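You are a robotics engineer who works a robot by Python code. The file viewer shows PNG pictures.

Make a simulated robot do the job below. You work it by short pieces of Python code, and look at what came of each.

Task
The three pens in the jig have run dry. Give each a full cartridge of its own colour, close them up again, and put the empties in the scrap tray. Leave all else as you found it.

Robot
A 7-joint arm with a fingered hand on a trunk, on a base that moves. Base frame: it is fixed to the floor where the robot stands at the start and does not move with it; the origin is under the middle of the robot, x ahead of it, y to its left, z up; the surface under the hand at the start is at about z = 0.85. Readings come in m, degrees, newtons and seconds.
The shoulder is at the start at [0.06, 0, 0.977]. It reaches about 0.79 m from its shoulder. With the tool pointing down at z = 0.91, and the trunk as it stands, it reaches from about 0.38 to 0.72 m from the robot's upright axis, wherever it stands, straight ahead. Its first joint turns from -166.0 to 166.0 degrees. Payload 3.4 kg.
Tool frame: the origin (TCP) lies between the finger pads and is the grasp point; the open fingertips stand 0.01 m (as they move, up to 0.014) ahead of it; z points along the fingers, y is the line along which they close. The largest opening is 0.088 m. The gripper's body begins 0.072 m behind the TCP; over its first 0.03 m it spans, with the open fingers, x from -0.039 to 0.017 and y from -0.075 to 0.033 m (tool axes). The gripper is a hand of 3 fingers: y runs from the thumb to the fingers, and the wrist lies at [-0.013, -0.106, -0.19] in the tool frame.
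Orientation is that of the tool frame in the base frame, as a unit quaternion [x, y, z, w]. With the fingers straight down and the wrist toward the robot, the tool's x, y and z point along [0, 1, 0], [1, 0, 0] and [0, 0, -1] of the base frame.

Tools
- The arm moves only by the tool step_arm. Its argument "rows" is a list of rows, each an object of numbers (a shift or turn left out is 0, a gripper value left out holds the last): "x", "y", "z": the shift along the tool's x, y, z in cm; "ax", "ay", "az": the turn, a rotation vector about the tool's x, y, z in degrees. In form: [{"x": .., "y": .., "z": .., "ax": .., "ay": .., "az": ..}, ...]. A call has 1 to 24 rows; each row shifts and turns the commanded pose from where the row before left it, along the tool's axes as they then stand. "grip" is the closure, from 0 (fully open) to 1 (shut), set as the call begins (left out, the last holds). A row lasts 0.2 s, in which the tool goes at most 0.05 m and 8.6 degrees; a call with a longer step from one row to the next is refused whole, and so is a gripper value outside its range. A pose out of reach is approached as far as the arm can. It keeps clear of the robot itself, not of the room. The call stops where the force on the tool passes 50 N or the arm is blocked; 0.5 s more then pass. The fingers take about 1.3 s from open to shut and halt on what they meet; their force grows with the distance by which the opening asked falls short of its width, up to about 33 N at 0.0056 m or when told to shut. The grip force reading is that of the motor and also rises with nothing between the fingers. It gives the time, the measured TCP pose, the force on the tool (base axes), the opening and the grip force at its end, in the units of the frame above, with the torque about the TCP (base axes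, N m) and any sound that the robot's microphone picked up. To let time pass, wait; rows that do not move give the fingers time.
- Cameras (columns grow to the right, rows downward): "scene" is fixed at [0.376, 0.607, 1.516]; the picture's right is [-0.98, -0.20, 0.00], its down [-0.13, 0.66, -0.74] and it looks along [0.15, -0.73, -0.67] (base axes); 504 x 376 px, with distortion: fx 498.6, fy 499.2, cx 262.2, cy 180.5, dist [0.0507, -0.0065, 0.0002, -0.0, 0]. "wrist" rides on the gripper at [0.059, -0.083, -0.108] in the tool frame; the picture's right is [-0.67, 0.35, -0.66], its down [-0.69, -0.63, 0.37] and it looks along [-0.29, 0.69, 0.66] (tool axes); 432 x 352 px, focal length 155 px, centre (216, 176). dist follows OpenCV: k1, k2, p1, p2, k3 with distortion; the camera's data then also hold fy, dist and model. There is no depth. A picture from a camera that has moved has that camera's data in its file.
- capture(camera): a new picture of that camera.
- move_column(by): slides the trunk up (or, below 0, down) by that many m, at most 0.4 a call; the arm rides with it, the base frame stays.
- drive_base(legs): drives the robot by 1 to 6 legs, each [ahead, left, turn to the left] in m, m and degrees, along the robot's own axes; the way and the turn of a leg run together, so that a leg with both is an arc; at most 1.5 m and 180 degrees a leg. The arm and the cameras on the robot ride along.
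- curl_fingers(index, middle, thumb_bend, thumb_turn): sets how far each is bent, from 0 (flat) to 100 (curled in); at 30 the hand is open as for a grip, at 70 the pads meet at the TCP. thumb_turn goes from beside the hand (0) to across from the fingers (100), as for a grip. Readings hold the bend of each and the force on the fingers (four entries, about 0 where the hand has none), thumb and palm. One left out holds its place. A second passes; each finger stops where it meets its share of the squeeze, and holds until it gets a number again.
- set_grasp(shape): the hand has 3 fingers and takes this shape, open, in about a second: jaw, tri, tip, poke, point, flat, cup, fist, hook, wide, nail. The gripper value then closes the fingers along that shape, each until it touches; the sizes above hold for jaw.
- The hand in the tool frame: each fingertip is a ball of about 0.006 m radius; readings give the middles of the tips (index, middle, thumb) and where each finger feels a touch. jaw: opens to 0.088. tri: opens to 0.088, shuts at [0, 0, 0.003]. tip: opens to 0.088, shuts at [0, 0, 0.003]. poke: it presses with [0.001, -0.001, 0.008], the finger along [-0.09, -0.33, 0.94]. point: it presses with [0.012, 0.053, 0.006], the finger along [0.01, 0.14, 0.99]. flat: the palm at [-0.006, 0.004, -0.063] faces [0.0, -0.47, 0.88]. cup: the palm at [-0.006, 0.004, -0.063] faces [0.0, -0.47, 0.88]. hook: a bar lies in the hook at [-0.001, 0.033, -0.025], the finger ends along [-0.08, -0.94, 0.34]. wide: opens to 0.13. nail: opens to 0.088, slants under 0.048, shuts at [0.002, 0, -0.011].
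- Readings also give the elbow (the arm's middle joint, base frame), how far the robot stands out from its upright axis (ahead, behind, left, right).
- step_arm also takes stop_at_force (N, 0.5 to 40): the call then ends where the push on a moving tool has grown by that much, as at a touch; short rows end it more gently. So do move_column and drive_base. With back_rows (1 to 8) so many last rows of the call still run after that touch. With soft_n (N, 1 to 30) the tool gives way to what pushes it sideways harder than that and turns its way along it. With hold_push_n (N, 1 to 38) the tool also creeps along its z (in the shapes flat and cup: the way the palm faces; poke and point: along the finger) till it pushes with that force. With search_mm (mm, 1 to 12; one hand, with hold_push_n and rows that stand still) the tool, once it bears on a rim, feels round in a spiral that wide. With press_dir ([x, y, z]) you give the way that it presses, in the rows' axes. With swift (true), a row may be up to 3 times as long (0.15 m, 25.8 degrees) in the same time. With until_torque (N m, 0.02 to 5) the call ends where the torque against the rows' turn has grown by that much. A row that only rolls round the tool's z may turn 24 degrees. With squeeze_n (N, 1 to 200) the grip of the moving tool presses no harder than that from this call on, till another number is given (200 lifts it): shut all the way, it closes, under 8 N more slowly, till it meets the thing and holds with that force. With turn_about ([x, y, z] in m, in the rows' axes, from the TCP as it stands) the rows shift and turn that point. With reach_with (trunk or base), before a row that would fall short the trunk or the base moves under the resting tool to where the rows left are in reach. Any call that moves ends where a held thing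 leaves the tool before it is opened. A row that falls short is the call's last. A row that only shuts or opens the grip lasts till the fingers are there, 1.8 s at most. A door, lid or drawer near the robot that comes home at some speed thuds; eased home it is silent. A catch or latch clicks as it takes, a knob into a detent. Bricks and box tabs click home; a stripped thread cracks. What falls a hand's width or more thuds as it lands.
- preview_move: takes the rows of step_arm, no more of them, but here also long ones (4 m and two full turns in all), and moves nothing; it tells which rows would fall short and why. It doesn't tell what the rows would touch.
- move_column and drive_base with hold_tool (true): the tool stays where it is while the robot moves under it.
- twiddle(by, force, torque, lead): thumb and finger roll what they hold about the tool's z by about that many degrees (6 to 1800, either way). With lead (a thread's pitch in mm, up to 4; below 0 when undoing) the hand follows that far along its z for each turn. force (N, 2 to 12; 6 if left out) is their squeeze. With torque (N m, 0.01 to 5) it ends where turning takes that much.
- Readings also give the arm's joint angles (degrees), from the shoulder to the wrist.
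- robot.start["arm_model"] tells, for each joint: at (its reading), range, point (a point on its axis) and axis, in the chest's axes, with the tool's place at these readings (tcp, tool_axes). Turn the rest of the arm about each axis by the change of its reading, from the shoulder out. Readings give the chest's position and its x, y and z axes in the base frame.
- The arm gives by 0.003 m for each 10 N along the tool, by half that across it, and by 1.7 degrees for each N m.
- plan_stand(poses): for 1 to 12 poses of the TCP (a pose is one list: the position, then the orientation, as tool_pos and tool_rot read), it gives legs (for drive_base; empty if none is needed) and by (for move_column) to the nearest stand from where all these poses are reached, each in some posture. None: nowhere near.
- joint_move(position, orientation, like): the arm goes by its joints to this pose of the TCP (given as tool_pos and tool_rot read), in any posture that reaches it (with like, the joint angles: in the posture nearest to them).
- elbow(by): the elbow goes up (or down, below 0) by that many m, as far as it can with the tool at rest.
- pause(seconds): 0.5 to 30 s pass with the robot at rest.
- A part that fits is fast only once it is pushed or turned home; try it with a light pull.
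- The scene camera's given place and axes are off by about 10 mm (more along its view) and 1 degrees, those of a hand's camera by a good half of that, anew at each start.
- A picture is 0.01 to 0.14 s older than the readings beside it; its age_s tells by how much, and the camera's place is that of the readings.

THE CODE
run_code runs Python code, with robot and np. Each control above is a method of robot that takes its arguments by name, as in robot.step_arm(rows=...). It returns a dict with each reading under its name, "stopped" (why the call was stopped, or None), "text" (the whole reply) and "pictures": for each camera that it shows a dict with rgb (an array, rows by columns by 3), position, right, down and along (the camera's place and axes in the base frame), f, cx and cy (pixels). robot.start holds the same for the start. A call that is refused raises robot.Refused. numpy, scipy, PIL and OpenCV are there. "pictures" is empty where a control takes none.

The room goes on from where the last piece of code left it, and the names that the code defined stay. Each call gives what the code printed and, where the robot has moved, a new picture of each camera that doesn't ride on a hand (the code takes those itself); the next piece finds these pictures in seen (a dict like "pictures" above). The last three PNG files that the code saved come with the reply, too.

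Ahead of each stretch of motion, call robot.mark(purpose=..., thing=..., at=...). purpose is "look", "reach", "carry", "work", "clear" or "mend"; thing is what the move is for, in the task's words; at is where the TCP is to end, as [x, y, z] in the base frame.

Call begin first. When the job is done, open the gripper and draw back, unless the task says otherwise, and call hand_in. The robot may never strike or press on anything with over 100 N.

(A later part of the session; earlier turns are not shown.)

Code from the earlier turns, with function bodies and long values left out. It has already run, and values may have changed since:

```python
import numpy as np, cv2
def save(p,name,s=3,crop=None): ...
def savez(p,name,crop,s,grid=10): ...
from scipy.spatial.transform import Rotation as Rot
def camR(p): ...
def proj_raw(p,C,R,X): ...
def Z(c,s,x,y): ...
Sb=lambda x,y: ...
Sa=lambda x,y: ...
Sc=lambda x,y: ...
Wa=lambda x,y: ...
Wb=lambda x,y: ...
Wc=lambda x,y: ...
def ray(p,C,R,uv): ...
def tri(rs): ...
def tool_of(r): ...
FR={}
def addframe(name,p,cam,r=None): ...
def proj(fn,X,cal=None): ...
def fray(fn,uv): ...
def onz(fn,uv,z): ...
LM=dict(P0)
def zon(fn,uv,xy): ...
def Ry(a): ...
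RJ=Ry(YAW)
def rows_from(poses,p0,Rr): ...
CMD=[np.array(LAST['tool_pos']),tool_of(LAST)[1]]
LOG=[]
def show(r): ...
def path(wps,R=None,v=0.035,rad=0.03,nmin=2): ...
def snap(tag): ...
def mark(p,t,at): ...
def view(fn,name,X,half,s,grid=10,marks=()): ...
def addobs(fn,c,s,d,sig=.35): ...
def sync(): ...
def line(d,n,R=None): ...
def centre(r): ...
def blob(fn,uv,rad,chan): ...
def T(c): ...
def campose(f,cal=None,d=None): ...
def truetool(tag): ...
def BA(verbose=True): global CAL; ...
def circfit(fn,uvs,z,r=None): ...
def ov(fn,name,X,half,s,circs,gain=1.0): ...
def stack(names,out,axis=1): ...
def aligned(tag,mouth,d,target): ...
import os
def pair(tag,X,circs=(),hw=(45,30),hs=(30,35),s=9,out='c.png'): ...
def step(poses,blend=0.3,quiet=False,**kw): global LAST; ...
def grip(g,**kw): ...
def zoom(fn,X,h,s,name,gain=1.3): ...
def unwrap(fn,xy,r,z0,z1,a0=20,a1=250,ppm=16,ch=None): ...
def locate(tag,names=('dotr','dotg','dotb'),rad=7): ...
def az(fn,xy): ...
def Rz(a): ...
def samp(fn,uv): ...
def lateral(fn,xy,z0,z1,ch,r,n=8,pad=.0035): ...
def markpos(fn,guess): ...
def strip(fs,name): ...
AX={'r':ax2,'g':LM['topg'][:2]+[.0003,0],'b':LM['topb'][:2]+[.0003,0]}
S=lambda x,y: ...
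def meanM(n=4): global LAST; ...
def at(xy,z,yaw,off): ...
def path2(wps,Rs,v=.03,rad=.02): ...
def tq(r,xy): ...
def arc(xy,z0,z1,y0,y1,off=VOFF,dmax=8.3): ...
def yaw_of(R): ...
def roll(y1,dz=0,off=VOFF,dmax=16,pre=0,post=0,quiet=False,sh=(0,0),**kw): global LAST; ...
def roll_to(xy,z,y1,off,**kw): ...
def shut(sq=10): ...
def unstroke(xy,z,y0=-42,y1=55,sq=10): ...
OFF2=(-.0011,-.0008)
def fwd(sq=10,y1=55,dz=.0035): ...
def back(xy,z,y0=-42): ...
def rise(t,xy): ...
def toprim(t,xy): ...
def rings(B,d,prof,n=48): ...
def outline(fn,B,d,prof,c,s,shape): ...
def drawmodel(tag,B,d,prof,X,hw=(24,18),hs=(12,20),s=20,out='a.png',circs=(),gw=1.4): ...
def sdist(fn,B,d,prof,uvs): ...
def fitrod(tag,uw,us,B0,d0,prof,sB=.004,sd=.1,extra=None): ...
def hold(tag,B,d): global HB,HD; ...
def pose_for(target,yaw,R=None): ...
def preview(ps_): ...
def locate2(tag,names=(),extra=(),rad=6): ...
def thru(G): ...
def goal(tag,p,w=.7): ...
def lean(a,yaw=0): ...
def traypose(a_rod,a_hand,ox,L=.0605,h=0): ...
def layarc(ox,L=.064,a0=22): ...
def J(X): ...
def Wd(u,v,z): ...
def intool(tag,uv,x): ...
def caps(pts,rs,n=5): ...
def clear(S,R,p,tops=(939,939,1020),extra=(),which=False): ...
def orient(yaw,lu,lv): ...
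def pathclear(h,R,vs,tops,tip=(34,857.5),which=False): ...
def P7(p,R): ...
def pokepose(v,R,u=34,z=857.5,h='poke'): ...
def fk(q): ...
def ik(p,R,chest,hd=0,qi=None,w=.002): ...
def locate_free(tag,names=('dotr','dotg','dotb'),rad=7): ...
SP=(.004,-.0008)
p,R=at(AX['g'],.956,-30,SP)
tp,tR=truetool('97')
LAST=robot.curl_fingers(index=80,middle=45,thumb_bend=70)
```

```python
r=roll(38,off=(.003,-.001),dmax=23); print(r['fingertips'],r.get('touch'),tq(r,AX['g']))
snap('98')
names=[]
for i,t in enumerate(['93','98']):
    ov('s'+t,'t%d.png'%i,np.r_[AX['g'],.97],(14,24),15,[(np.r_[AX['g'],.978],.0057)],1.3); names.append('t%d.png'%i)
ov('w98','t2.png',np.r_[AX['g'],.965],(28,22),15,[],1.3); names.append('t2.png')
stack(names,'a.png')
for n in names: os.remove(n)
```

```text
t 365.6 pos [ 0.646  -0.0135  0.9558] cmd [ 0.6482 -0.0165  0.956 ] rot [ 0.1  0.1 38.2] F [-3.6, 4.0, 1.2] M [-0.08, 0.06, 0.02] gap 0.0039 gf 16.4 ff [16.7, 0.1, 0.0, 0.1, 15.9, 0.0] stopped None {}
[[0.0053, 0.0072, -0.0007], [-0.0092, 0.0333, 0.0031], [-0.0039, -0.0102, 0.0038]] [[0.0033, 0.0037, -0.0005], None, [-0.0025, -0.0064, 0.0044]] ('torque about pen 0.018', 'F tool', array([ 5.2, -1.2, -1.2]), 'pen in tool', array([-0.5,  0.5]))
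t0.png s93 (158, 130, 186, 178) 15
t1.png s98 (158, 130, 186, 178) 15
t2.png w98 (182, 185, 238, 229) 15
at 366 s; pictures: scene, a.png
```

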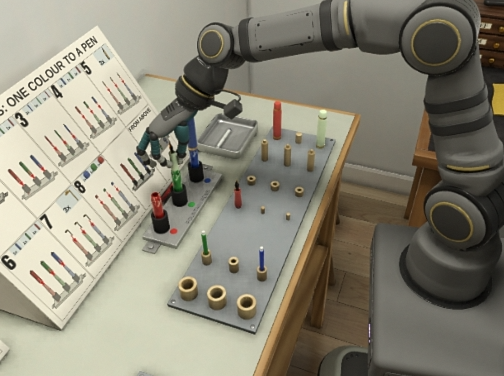

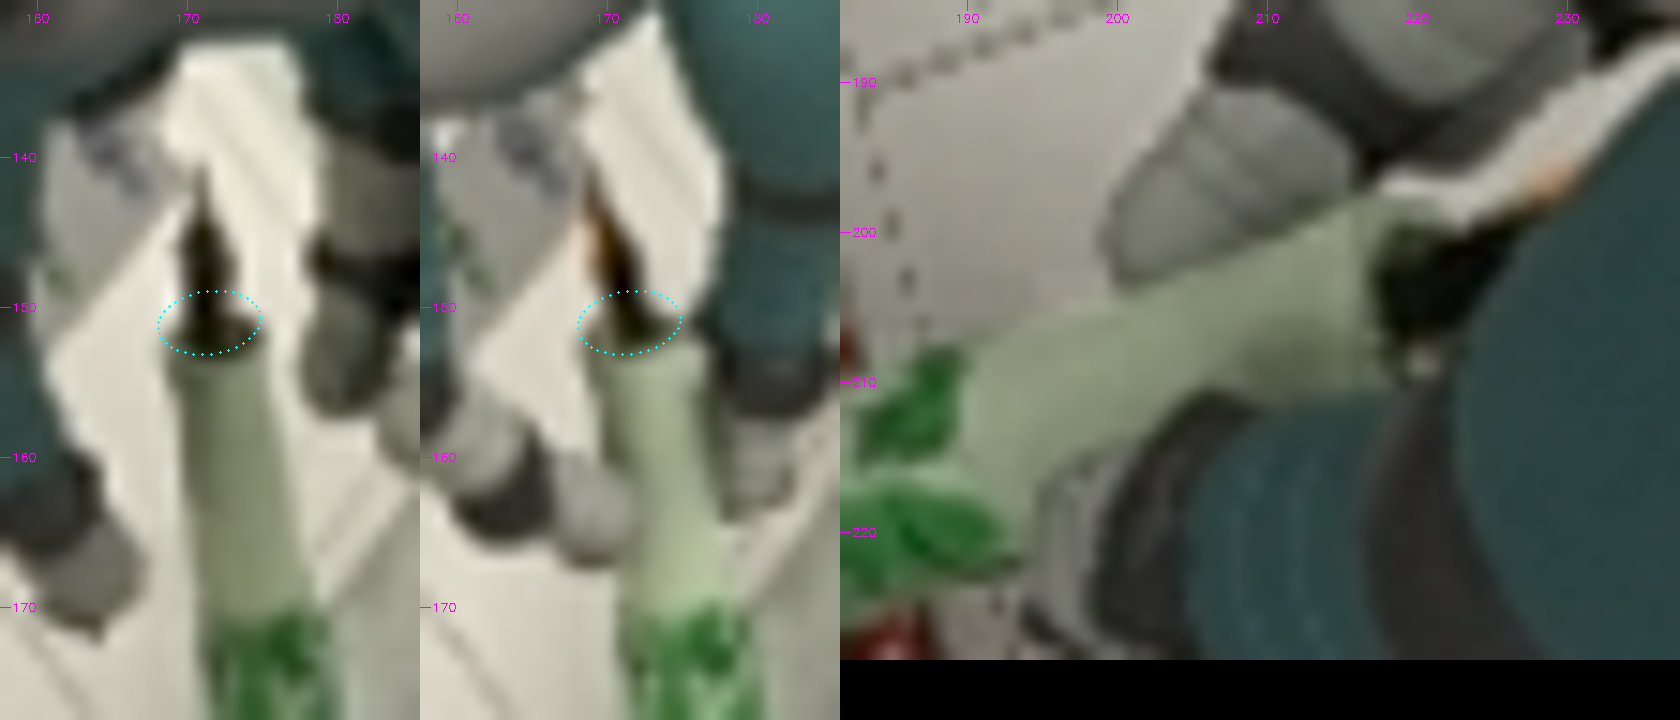

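```python
r=roll(114,off=(.002,-.001),dmax=20,sh=(-.0015,0)); print(r['fingertips'],tq(r,AX['g']))
def lstroke(xy,z,dz,y0=-114,y1=114,sq=10,dm=18,off=OFF2):
    r=roll_to(xy,z,y0,off,grip=.72,pre=1,quiet=True,dmax=23.5,squeeze_n=sq); t=(r['clock'],r['wrist_force'],r['finger_gap'],r['stopped'])
    r=grip(1.0,quiet=True); z0=r['tool_pos'][2]; print('open',t,'shut',r['clock'],r['wrist_force'],r['finger forces'],r['finger_gap'])
    r=roll(y1,dz=dz,dmax=dm,off=off); print('   ',r['fingertips'],tq(r,xy)[1]); return r
r=lstroke(AX['g'],.9572,.0005)
snap('99')
ov('w99','a.png',np.r_[AX['g'],.965],(36,26),11,[],1.3)
```

```text
t 367.1 pos [ 0.648  -0.0135  0.9549] cmd [ 0.6495 -0.0134  0.956 ] rot [  0.    0.  114.3] F [-6.4, 2.7, 1.8] M [-0.04, 0.01, 0.03] gap 0.0039 gf 15.9 ff [19.7, 0.0, 0.1, 0.1, 13.1, 0.0] stopped None {}
[[0.0048, 0.0078, 0.0003], [-0.0092, 0.0333, 0.0031], [-0.0035, -0.01, 0.004]] ('torque about pen 0.035', 'F tool', array([ 5.5,  4.3, -1.8]), 'pen in tool', array([1.3, 0.1]))
open (371.0, [-0.5, -0.2, 0.0], 0.0241, None) shut 372.4 [2.0, 0.3, 0.7] [3.7, 2.2, 0.0, 0.0, 6.8, 0.0] 0.0038
t 375.9 pos [ 0.6444 -0.0138  0.9571] cmd [ 0.6458 -0.0134  0.9572] rot [ -0.2   0.  113.8] F [-3.7, -2.6, 2.3] M [-0.02, -0.03, -0.03] gap 0.0036 gf 9.9 ff [5.1, 5.5, 0.1, 0.1, 12.2, 0.0] stopped None {}
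    [[0.0058, 0.0073, 0.0022], [-0.0086, 0.0068, 0.0032], [0.0023, -0.0085, 0.0029]] F tool
a.png w99 (176, 182, 248, 234) 11
at 376 s; pictures: scene, a.png
```

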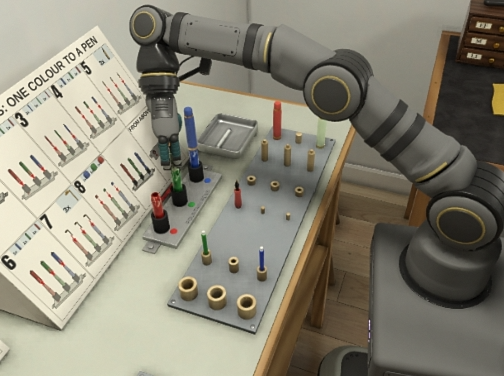

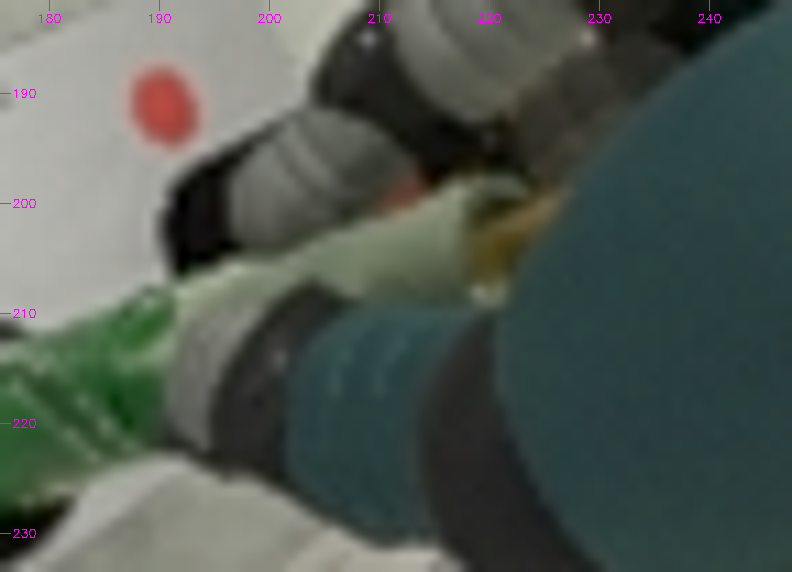

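```python
OFF3=(-.0003,-.0008)
for k in range(4):
    r=lstroke(AX['g'],.9578+k*.0004,.0008,off=OFF3); snap('100_%d'%k)
    if r['stopped'] or r['fingertips'][2][0]>.006 or r['fingertips'][2][1]>-.004: break
names=[]
for i in range(k+1):
    ov('w100_%d'%i,'t%d.png'%i,np.r_[AX['g'],.965],(22,20),10,[],1.3); names.append('t%d.png'%i)
stack(names,'a.png')
for n in names: os.remove(n)
```

```text
open (380.2, [-0.7, 0.1, 0.3], 0.024, None) shut 381.6 [0.4, -0.9, -0.6] [4.3, 1.8, 0.0, 0.1, 4.5, 0.1] 0.0055
t 385.0 pos [ 0.6457 -0.0131  0.9585] cmd [ 0.6463 -0.0133  0.9583] rot [ -0.1   0.1 114.2] F [-1.9, -0.2, -0.1] M [0.05, -0.06, -0.02] gap 0.0043 gf 9.8 ff [9.8, 7.7, 0.1, 0.0, 8.8, 0.0] stopped None {}
    [[0.0061, 0.007, 0.0038], [-0.0098, 0.0064, 0.0028], [0.0021, -0.0109, 0.0019]] F tool
open (389.2, [-0.3, 0.2, -0.5], 0.023, None) shut 390.7 [0.6, 1.7, 0.5] [4.8, 1.6, 0.1, 0.0, 7.7, 0.0] 0.0028
t 394.1 pos [ 0.6475 -0.0157  0.9602] cmd [ 0.646  -0.0131  0.9592] rot [  0.2  -0.4 114.1] F [-1.6, -1.5, -2.3] M [-0.06, 0.03, -0.03] gap 0.003 gf 10.3 ff [7.5, 2.3, 0.0, 0.0, 9.2, 0.0] stopped None {}
    [[0.0063, 0.0076, 0.0038], [-0.0087, 0.0048, 0.0025], [0.0017, -0.009, 0.0027]] F tool
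open (398.3, [0.3, -0.3, -0.1], 0.0243, None) shut 400.5 [0.9, 0.3, 0.5] [4.6, 2.2, 0.0, 0.0, 7.5, 0.0] 0.0056
t 404.4 pos [ 0.6455 -0.0142  0.9595] cmd [ 0.6466 -0.0131  0.9588] rot [  0.2   0.2 114.1] F [1.1, -2.1, -1.6] M [0.04, 0.02, 0.0] gap 0.0042 gf 9.6 ff [6.3, 5.8, 0.0, 0.0, 9.3, 0.0] stopped None {}
    [[0.0044, 0.0083, 0.0027], [-0.0089, 0.006, 0.0035], [0.0005, -0.0103, 0.0022]] F tool
open (409.3, [0.3, 0.2, 0.2], 0.0238, None) shut 410.9 [1.6, 0.6, -0.1] [5.3, 2.7, 0.1, 0.2, 7.4, 0.1] 0.0049
t 414.3 pos [ 0.6466 -0.0147  0.9617] cmd [ 0.6459 -0.0131  0.9602] rot [ -0.2  -0.2 114.4] F [-3.0, -0.7, 0.3] M [0.02, 0.0, -0.01] gap 0.0033 gf 10.2 ff [8.3, 5.0, 0.1, 0.0, 9.0, 0.0] stopped None {}
    [[0.007, 0.0059, 0.0041], [-0.0087, 0.0067, 0.0034], [0.0006, -0.0098, 0.0028]] F tool
t0.png w100_0 (187, 189, 231, 229) 10
t1.png w100_1 (188, 188, 232, 228) 10
t2.png w100_2 (187, 187, 231, 227) 10
t3.png w100_3 (187, 188, 231, 228) 10
at 414 s; pictures: scene, a.png
```

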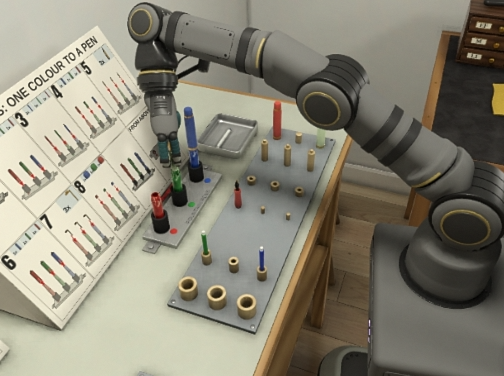

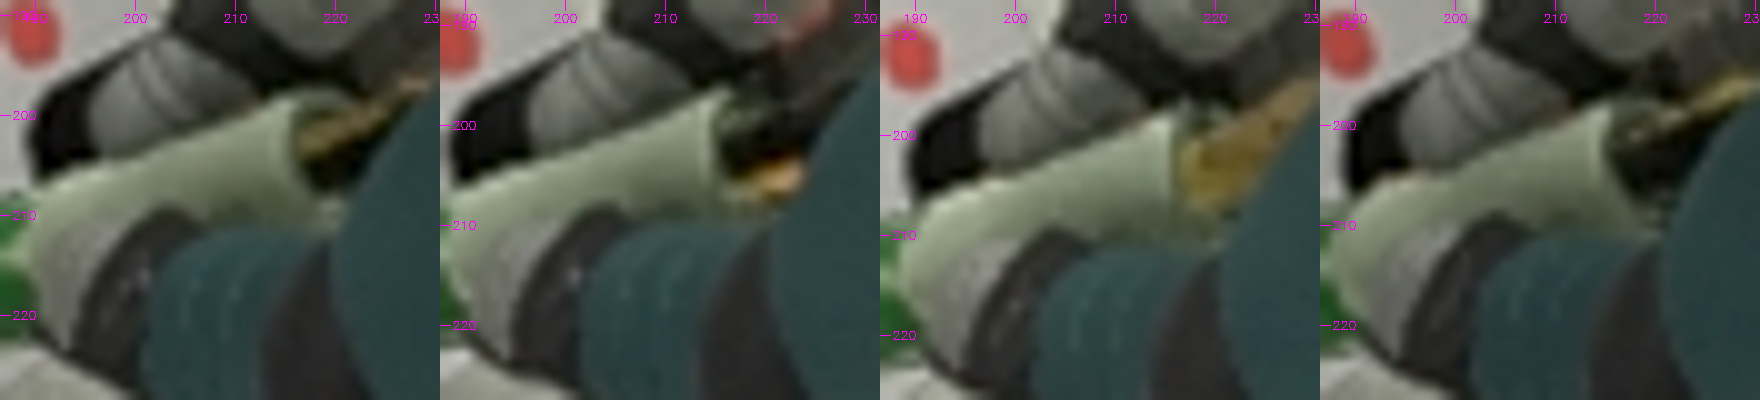

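```python
r=lstroke(AX['g'],.9595,.004,y1=62,sq=8,off=(-.001,-.0008))
if r['wrist_force'][2]>-1.5 and not r['stopped']:
    mark('carry','green grip section',CMD[0]+[0,0,.03])
    p0=CMD[0].copy(); r=step([(p0+[0,0,z],CMD[1]) for z in (.002,.005,.009,.014,.019,.024,.028)],stop_at_force=6)
print(r['fingertips'],r.get('touch'))
snap('101'); locate('101',names=('dotr','dotg')); tp,tR=truetool('101')
pair('101',tp+[0,0,.0],[(np.r_[AX['g'],.939],.0065)],hw=(26,18),hs=(13,22),s=18,out='a.png')
```

```text
open (418.4, [-0.3, -0.1, 0.1], 0.024, None) shut 419.9 [0.9, 1.0, 0.8] [3.3, 3.9, 0.0, 0.0, 7.4, 0.0] 0.0018
t 422.8 pos [ 0.6452 -0.0134  0.9627] cmd [ 0.6467 -0.0126  0.9643] rot [-0.2  0.2 62.3] F [-5.0, 0.5, -0.8] M [-0.04, 0.0, -0.05] gap 0.0034 gf 8.1 ff [3.9, 3.5, 0.0, 0.1, 9.7, 0.0] stopped None {}
    [[0.0052, 0.0063, 0.0033], [-0.0103, 0.0068, 0.0035], [0.0021, -0.008, 0.0026]] F tool
t 424.0 pos [ 0.6438 -0.0139  0.9634] cmd [ 0.6467 -0.0126  0.9643] rot [-0.5  0.4 62.7] F [-4.4, -0.1, -0.7] M [0.01, -0.02, -0.04] gap 0.0018 gf 7.7 ff [3.8, 4.9, 0.0, 0.0, 9.7, 0.0] stopped stopped in row 3: the force on the tool changed by as much as was asked; the commanded pose now lies on the row's line, as far along as the tool got {}
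[[0.0052, 0.0063, 0.0033], [-0.0106, 0.0069, 0.0052], [-0.0002, -0.0094, 0.0029]] [[0.0019, 0.0051, 0.0037], [-0.0068, 0.0047, 0.0037], [-0.0014, -0.0045, 0.0035]]
101 d [ 1.  -0.2 -0.  -0.1 -0.2 -0.1] cost 0.7 [ 0.6448 -0.0141  0.9634]
c1.png w101 (180, 192, 232, 228) 18
c2.png s101 (160, 135, 186, 179) 18
at 424 s; pictures: scene, a.png
```

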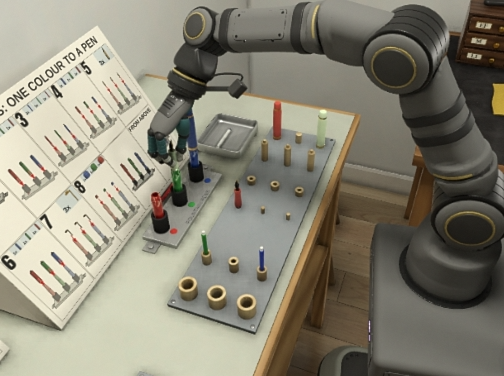

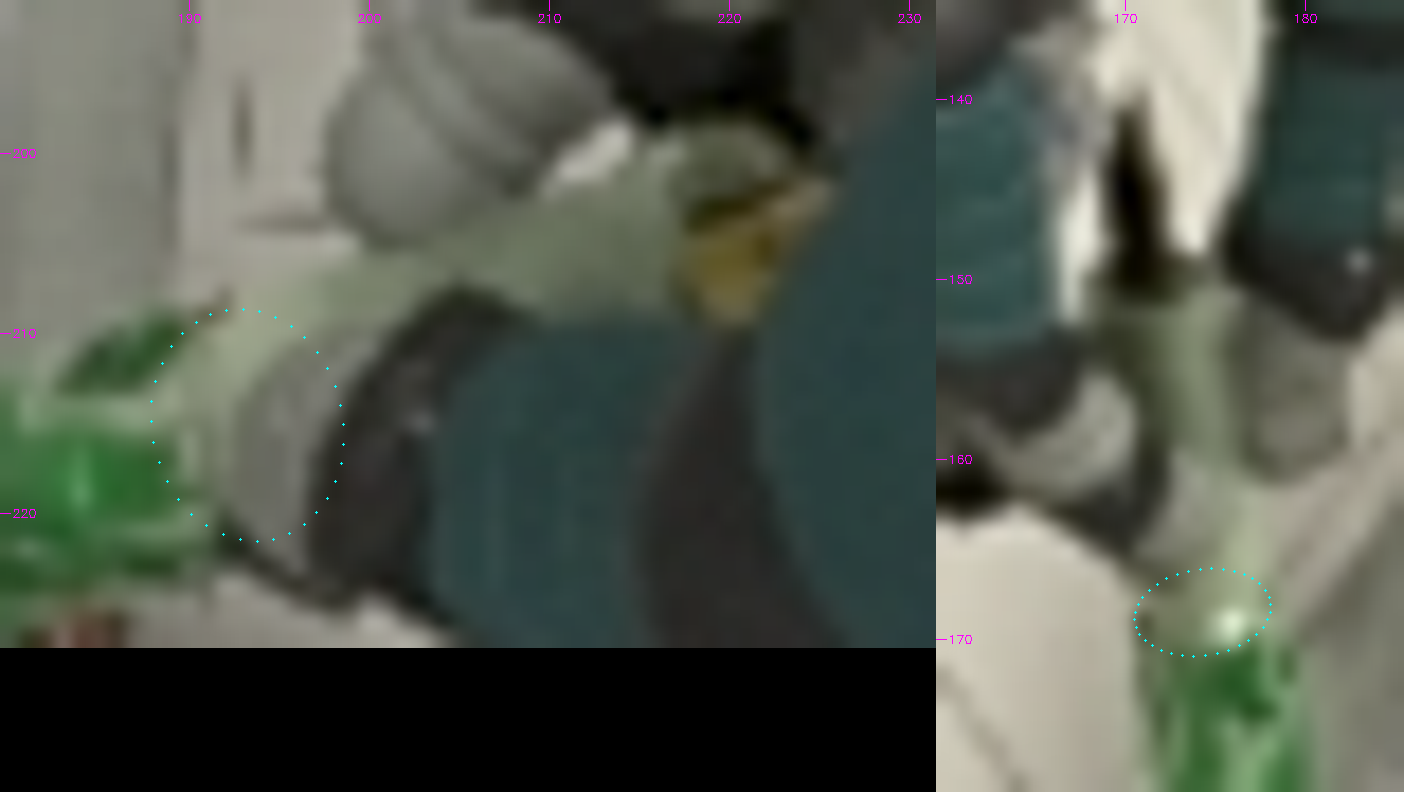

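```python
mark('work','green grip section (unscrew)',np.r_[AX['g'],.966])
R=Rz(114-62)@CMD[1]; s=R.T@np.array([-.0018,0,0])
r=roll(114,dz=.003,off=(-.002,-.0005),dmax=14,sh=s[:2]); print(r['fingertips'],r.get('touch'))
if r['wrist_force'][2]>-1.3 and not r['stopped']:
    mark('carry','green grip section',CMD[0]+[0,0,.03])
    p0=CMD[0].copy(); r=step([(p0+[0,0,z],CMD[1]) for z in (.002,.005,.009,.014,.019,.024,.028)],stop_at_force=5)
print(r['fingertips'],r.get('touch'))
snap('102'); locate('102',names=('dotr','dotg')); tp,tR=truetool('102')
pair('102',tp+[0,0,-.01],[(np.r_[AX['g'],.939],.0065)],hw=(30,18),hs=(13,22),s=17,out='a.png')
```

```text
t 425.6 pos [ 0.6454 -0.016   0.9662] cmd [ 0.6446 -0.015   0.9668] rot [  0.    0.  114.2] F [-0.4, 0.6, -0.6] M [0.01, -0.02, 0.04] gap 0.0023 gf 7.9 ff [2.9, 7.3, 0.0, 0.1, 8.3, 0.0] stopped None {}
[[0.0052, 0.0063, 0.0033], [-0.0096, 0.0092, 0.0034], [-0.0022, -0.008, 0.0021]] [[0.0022, 0.0056, 0.0029], [-0.0066, 0.0069, 0.0038], [-0.0028, -0.0036, 0.0033]]
t 427.7 pos [ 0.6451 -0.0149  0.994 ] cmd [ 0.6448 -0.0149  0.9946] rot [  0.1  -0.1 114. ] F [-0.8, -0.2, 0.0] M [-0.02, 0.03, -0.01] gap 0.003 gf 5.4 ff [3.2, 6.4, 0.0, 0.0, 6.3, 0.1] stopped None {}
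[[0.0057, 0.0084, 0.0029], [-0.0089, 0.0084, 0.0042], [0.0, -0.0095, 0.0028]] [[0.002, 0.0069, 0.0027], [-0.0066, 0.006, 0.0045], [-0.0009, -0.0047, 0.0031]]
102 d [ 1.5  1.5  0.3  0.3 -0.3 -0.1] cost 2.1 [ 0.6466 -0.0134  0.9943]
c1.png w102 (170, 193, 230, 229) 17
c2.png s102 (157, 126, 183, 170) 17
at 428 s; pictures: scene, a.png
```

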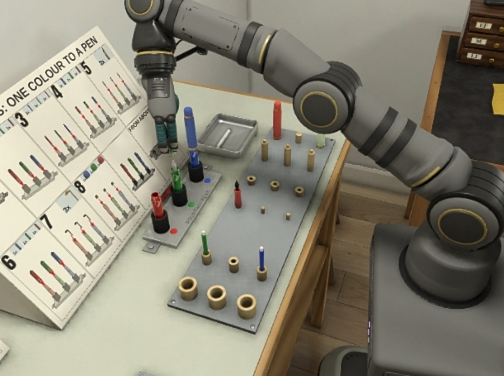

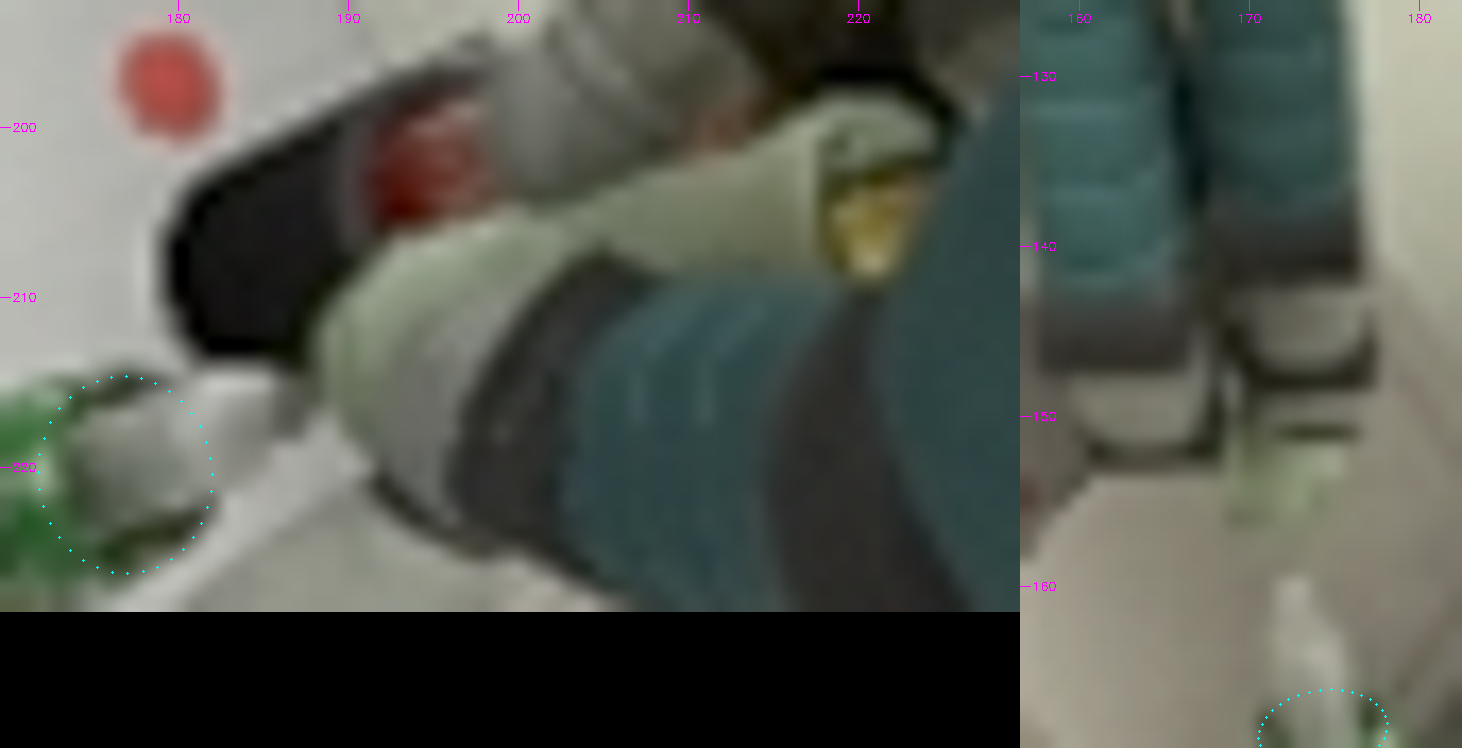

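```python
SEC=np.array([[0,.0051],[.003,.0051],[.0031,.0062],[.008,.0065],[.014,.0062],[.022,.0056],[.031,.0052],[.037,.0054],[.0415,.0057]])
cw=(170,193);cs=(157,126)
uw=[Z(cw,17,*p) for p in[(400,235),(350,280),(318,320),(305,365),(322,410),(355,462),(620,176),(700,160),(780,122),(850,88)]]
us=[Z(cs,17,x-1020,y) for x,y in[(1224,440),(1226,490),(1270,535),(1320,515),(1347,460)]]
tp,tR=truetool('102'); G=tp+tR@np.r_[centre(LAST)[0],.0034]; print('grip centre',G)
B,d=fitrod('102',uw,us,G-[0,0,.021],[0,0,1],SEC,extra=thru(G))
drawmodel('102',B,d,SEC,tp-[0,0,.005],hw=(26,18),hs=(13,22),s=18)
hold('102',B,d)
```

```text
grip centre [ 0.6479 -0.0113  0.9909]
B [ 0.646  -0.014   0.9701] lean deg [3.4 6.4] res [ 0.7 -0.1 -0.1  0.1 -0.3  0.5  0.2 -0.3 -0.   0.1 -1.  -0.1  0.3 -0.3  0. ] sd [0.28 0.51 0.51 0.84 2.49]
c1.png w102 (177, 192, 229, 228) 18
c2.png s102 (157, 123, 183, 167) 18
in tool: foot [ 0.7 -0.5 24.2] axis [-0.085  0.096 -0.992]
at 428 s; pictures: a.png
```

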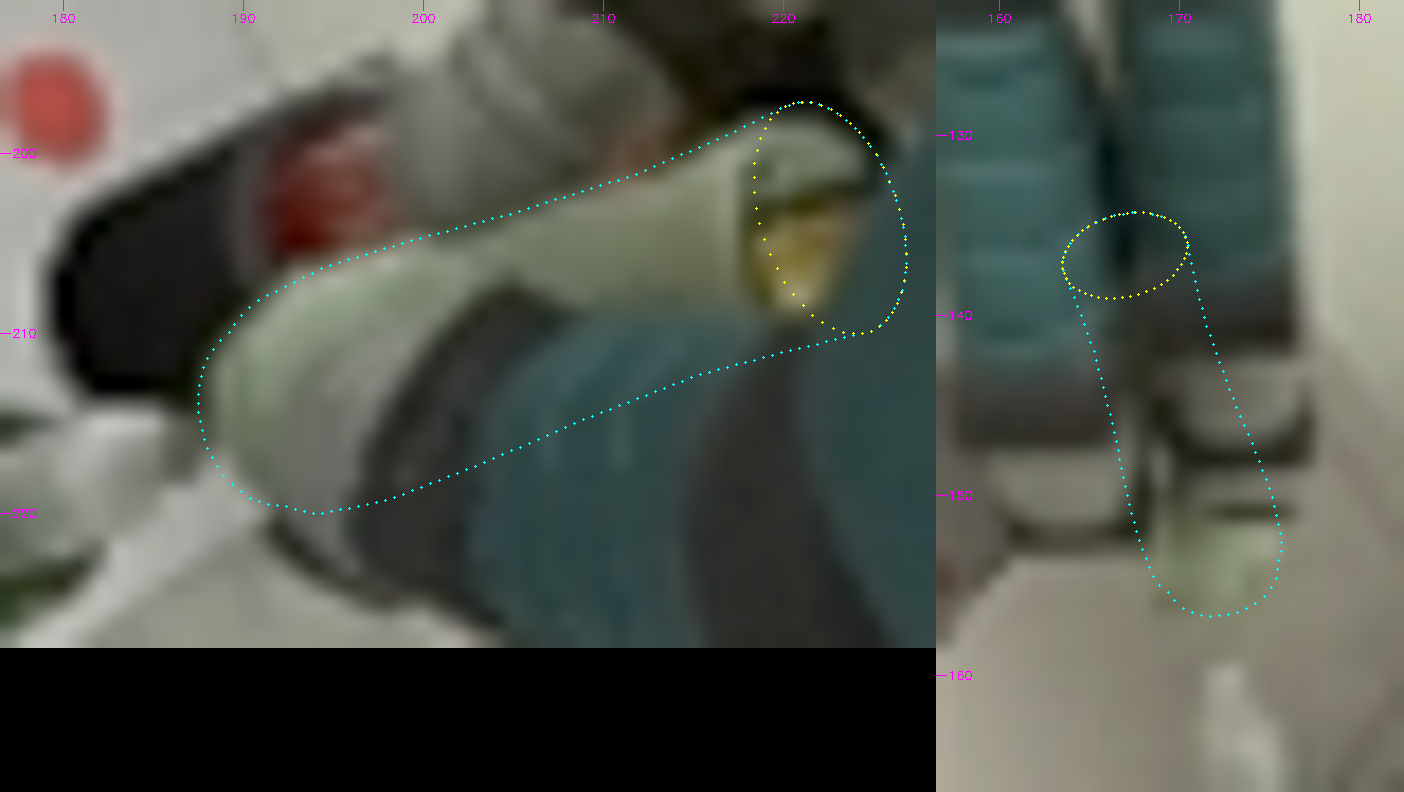

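```python
HD=np.array([-.05,.04,-1.]); HD/=np.linalg.norm(HD); HB=np.array([-.0008,.0002,.0245])
p,R=pose_for(np.r_[LM['sp2'][:2],.8706+.005],55)
ps_=path2([[.60,-.012,1.0],p+[0,0,.075],p],[Rz(100)@RJ,R,R],v=.03,rad=[.02,.035]); preview(ps_); print(len(ps_),p)
mark('carry','green grip section',p-[0,0,.018])
r=step(ps_); print(r['fingertips'],r.get('touch'))
snap('103'); tp,tR=truetool('103')
drawmodel('103',tp+tR@HB,tR@HD,SEC,tp-[0,0,.01],hw=(26,18),hs=(13,22),s=18,circs=[(LM['sp2'],.0038),(np.r_[LM['sp2'][:2],.858],.0038)])
save(FR['w103']['p'],'b.png',2)
```

```text
every row is in reach
fingertips at the last pose, as now bent (base frame): [[0.491, -0.004, 0.897], [0.502, -0.013, 0.896], [0.483, -0.02, 0.896]]
17 [ 0.4892 -0.0132  0.9   ]
t 431.6 pos [ 0.4887 -0.0123  0.8996] cmd [ 0.489  -0.0129  0.8999] rot [-2.1 -2.9 55.4] F [-0.1, -0.6, 0.1] M [-0.04, 0.02, 0.0] gap 0.003 gf 6.5 ff [2.8, 5.9, 0.0, 0.0, 6.6, 0.0] stopped None {}
[[0.0057, 0.0084, 0.0029], [-0.011, 0.009, 0.0037], [0.0001, -0.0084, 0.0032]] [[0.0029, 0.0049, 0.0024], [-0.0079, 0.0063, 0.0041], [-0.0002, -0.0038, 0.0026]]
c1.png w103 (172, 192, 224, 228) 18
c2.png s103 (250, 178, 276, 222) 18
at 432 s; pictures: scene, a.png, b.png
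```

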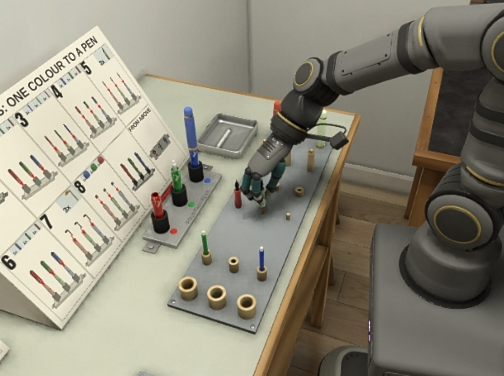

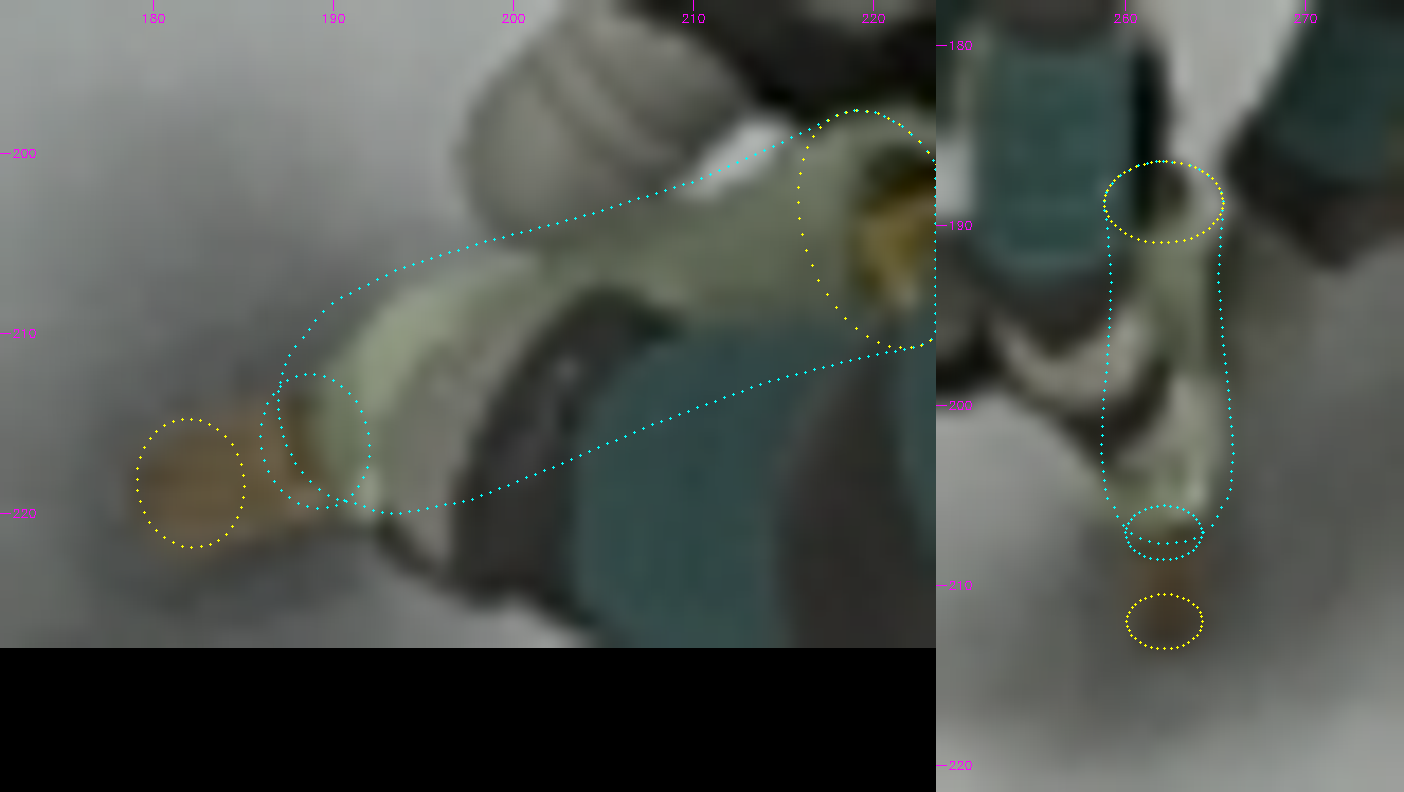

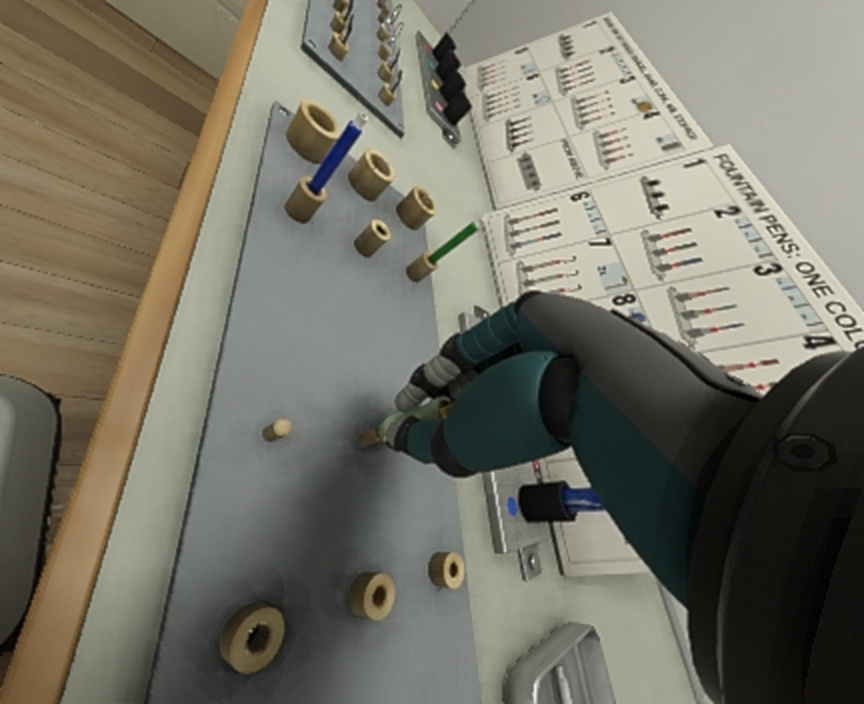

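```python
locate2('103',('dotb',),[(np.r_[LM['sp2'][:2],.858],(182.0,218.9))])
cw=(172,192);cs=(250,178)
uw=[Z(cw,18,*p) for p in[(470,250),(400,282),(350,330),(318,390),(310,440),(328,490),(365,522),(700,198),(770,155),(850,105)]]
us=[Z(cs,18,x-936,y) for x,y in[(1090,470),(1105,510),(1150,533),(1200,515),(1217,470),(1217,420),(1212,260),(1208,320)]]
tp,tR=truetool('103'); G=tp+tR@np.r_[centre(LAST)[0],.003]; print('grip centre',G)
B,d=fitrod('103',uw,us,G-[0,0,.021],[0,0,1],SEC,extra=thru(G))
drawmodel('103',B,d,SEC,tp-[0,0,.007],hw=(26,18),hs=(13,22),s=18,circs=[(LM['sp2'],.0038)],gw=1.6); print(LM['sp2'])
```

```text
103 d [ 0.3  0.7  0.1 -0.  -0.2  0.7] res [ 0.1 -0.5 -0.   0.1] [ 0.489  -0.0116  0.8997]
grip centre [ 0.4927 -0.0122  0.8969]
B [ 0.4925 -0.0135  0.8759] lean deg [-0.7  2.2] res [ 0.8  0.7 -0.1 -0.4 -0.1  0.1  0.3 -0.6 -0.1  0.2 -0.   0.  -0.1  0.1  0.  -0.   0.2 -0.1] sd [0.34 0.31 0.46 1.06 0.58]
c1.png w103 (174, 192, 226, 228) 18
c2.png s103 (250, 177, 276, 221) 18
[ 0.4915 -0.0137  0.8706]
at 432 s; pictures: a.png
```

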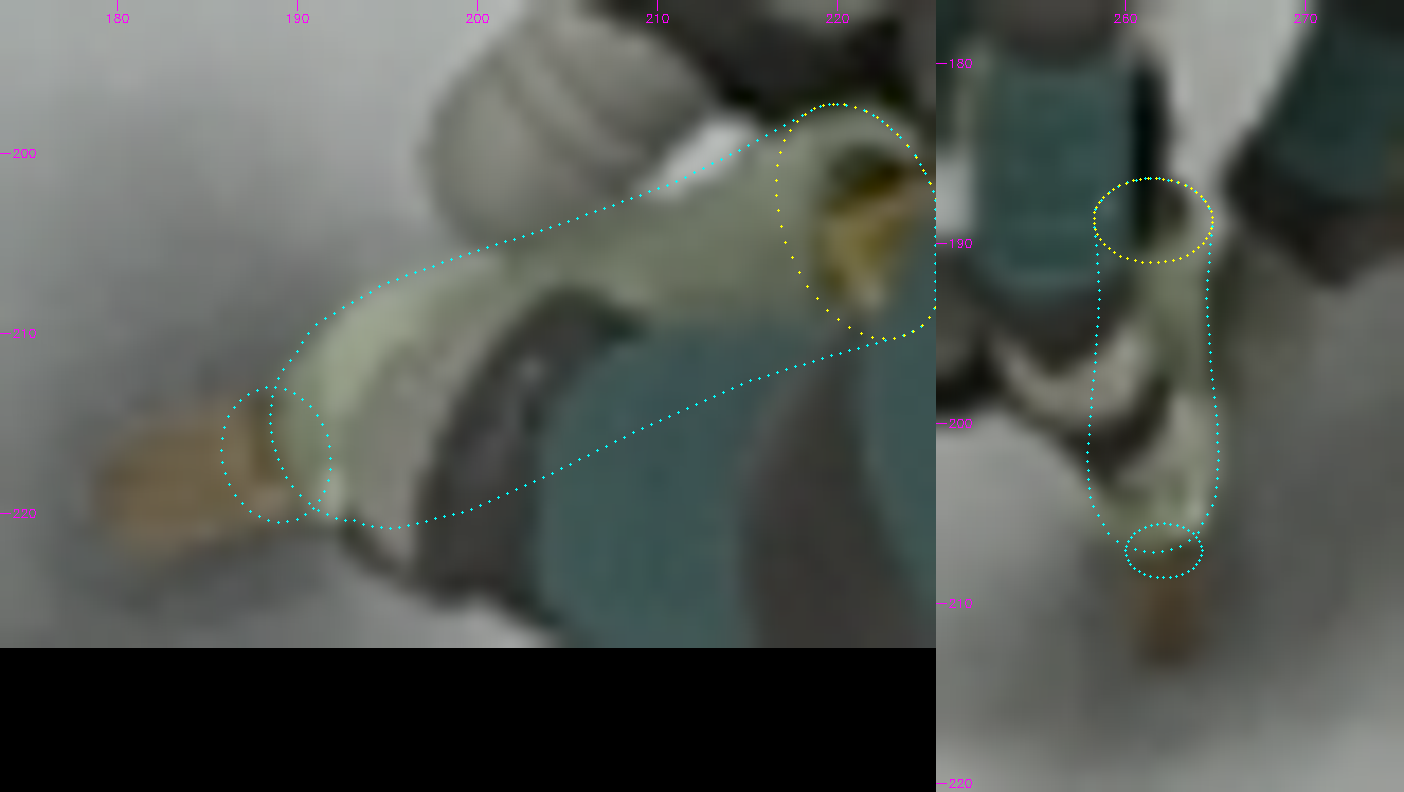

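```python
p0=CMD[0]+[-.001,0,0]
ps_=[(p0+[0,y,z],CMD[1]) for y,z in ((0,-.001),(0,-.003),(0,-.005),(0,-.007),(-.0002,-.009),(-.0004,-.012),(-.0006,-.015),(-.0008,-.018),(-.0008,-.02),(-.0008,-.022))]
r=step(ps_,stop_at_force=3)
print(r['fingertips'],r.get('touch'))
snap('104'); tp,tR=truetool('104')
pair('104',tp-[0,0,.007],[(LM['sp2'],.0038),(np.r_[LM['sp2'][:2],.858],.0038)],hw=(26,18),hs=(13,22),s=18,out='a.png')
```

```text
t 434.4 pos [ 0.4875 -0.0142  0.8819] cmd [ 0.488  -0.0137  0.8819] rot [-2.1 -2.9 55.3] F [-0.3, 1.3, 1.4] M [-0.02, 0.0, 0.0] gap 0.0035 gf 7.8 ff [4.0, 7.2, 0.0, 0.0, 8.6, 0.0] stopped stopped in row 10: the force on the tool changed by as much as was asked; the commanded pose now lies on the row's line, as far along as the tool got {}
[[0.0069, 0.0073, 0.0033], [-0.011, 0.009, 0.0037], [0.0001, -0.0084, 0.0032]] [[0.0022, 0.0051, 0.0023], [-0.0076, 0.0061, 0.0035], [-0.0015, -0.0035, 0.0034]]
c1.png w104 (174, 192, 226, 228) 18
c2.png s104 (251, 183, 277, 227) 18
at 434 s; pictures: scene, a.png
```

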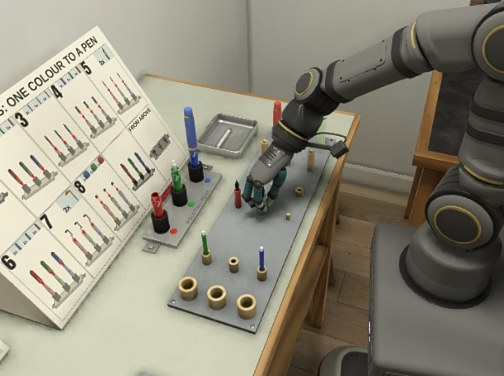

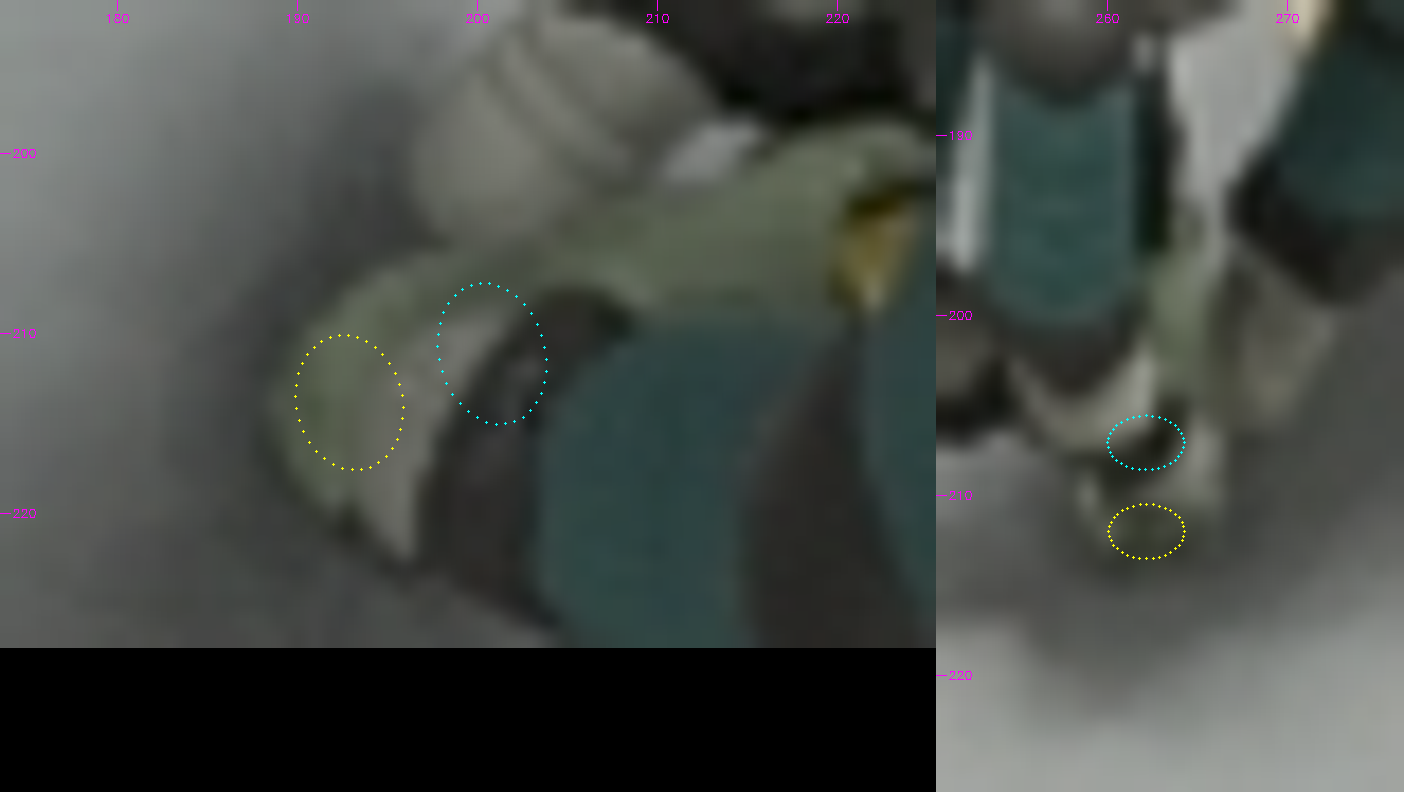

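```python
mark('clear','green grip section',CMD[0]+[0,0,.06])
grip(.72,quiet=True); print(LAST['finger_gap'],LAST['finger forces'],LAST['wrist_force'])
TIP=(.0009,-.001)
p,R=at(AX['g'],.98,20,TIP)
mark('reach','empty green cartridge',at(AX['g'],.9495,20,TIP)[0])
ps_=path2([CMD[0]+[0,0,.085],[.60,-.014,.985],p],[CMD[1],R,R],v=.035,rad=.025); preview(ps_)
step(ps_,quiet=True)
LAST=robot.set_grasp(shape='tip')
snap('105'); locate('105')
p,R=at(AX['g'],.9495,20,TIP); p=goal('105',p)
step(path([p],R,v=.010),grip=.8,squeeze_n=6,blend=0)
snap('106'); locate('106'); tp,tR=truetool('106'); e=tR.T@(np.r_[AX['g'],.9575]-tp); print('top in tool',np.round(e*1000,1),LAST['fingertips'])
pair('106',np.r_[AX['g'],.948],[(np.r_[AX['g'],.939],.0065),(np.r_[AX['g'],.950],.0037),(np.r_[AX['g'],.9572],.0025)],hw=(24,18),hs=(14,20),s=18,out='a.png')
view('s106','b.png',LM['sp2']+[.02,0,.02],(35,25),10)
```

```text
0.0238 [0.0, 0.0, 0.0, 0.1, 0.0, 0.1] [-0.8, 0.3, -0.3]
every row is in reach
fingertips at the last pose, as now bent (base frame): [[0.665, -0.006, 0.975], [0.668, -0.02, 0.974], [0.629, -0.018, 0.975]]
105 d [ 0.1  0.7 -0.5  0.2 -0.1  0.1] cost 0.6 [ 0.6486 -0.0137  0.9784]
t 441.6 pos [ 0.6471 -0.0156  0.9494] cmd [ 0.6475 -0.015   0.9504] rot [ 0.3  0.1 19.9] F [1.1, -0.3, 0.1] M [0.02, -0.01, -0.04] gap 0.021 gf 1.0 ff [0.0, 0.0, 0.1, 0.0, 0.0, 0.0] stopped None {}
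106 d [ 0.7 -1.  -0.4 -0.2 -0.2  0.5] cost 1.3 [ 0.6478 -0.0166  0.949 ]
top in tool [ 3.  -0.6 -8.5] [[0.0, 0.0152, 0.0036], [-0.0067, -0.0031, -0.0396], [-0.0006, -0.0159, 0.0019]]
c1.png w106 (180, 190, 228, 226) 18
c2.png s106 (159, 144, 187, 184) 18
b.png s106 (216, 172, 286, 222) 10
at 442 s; pictures: scene, a.png, b.png
```

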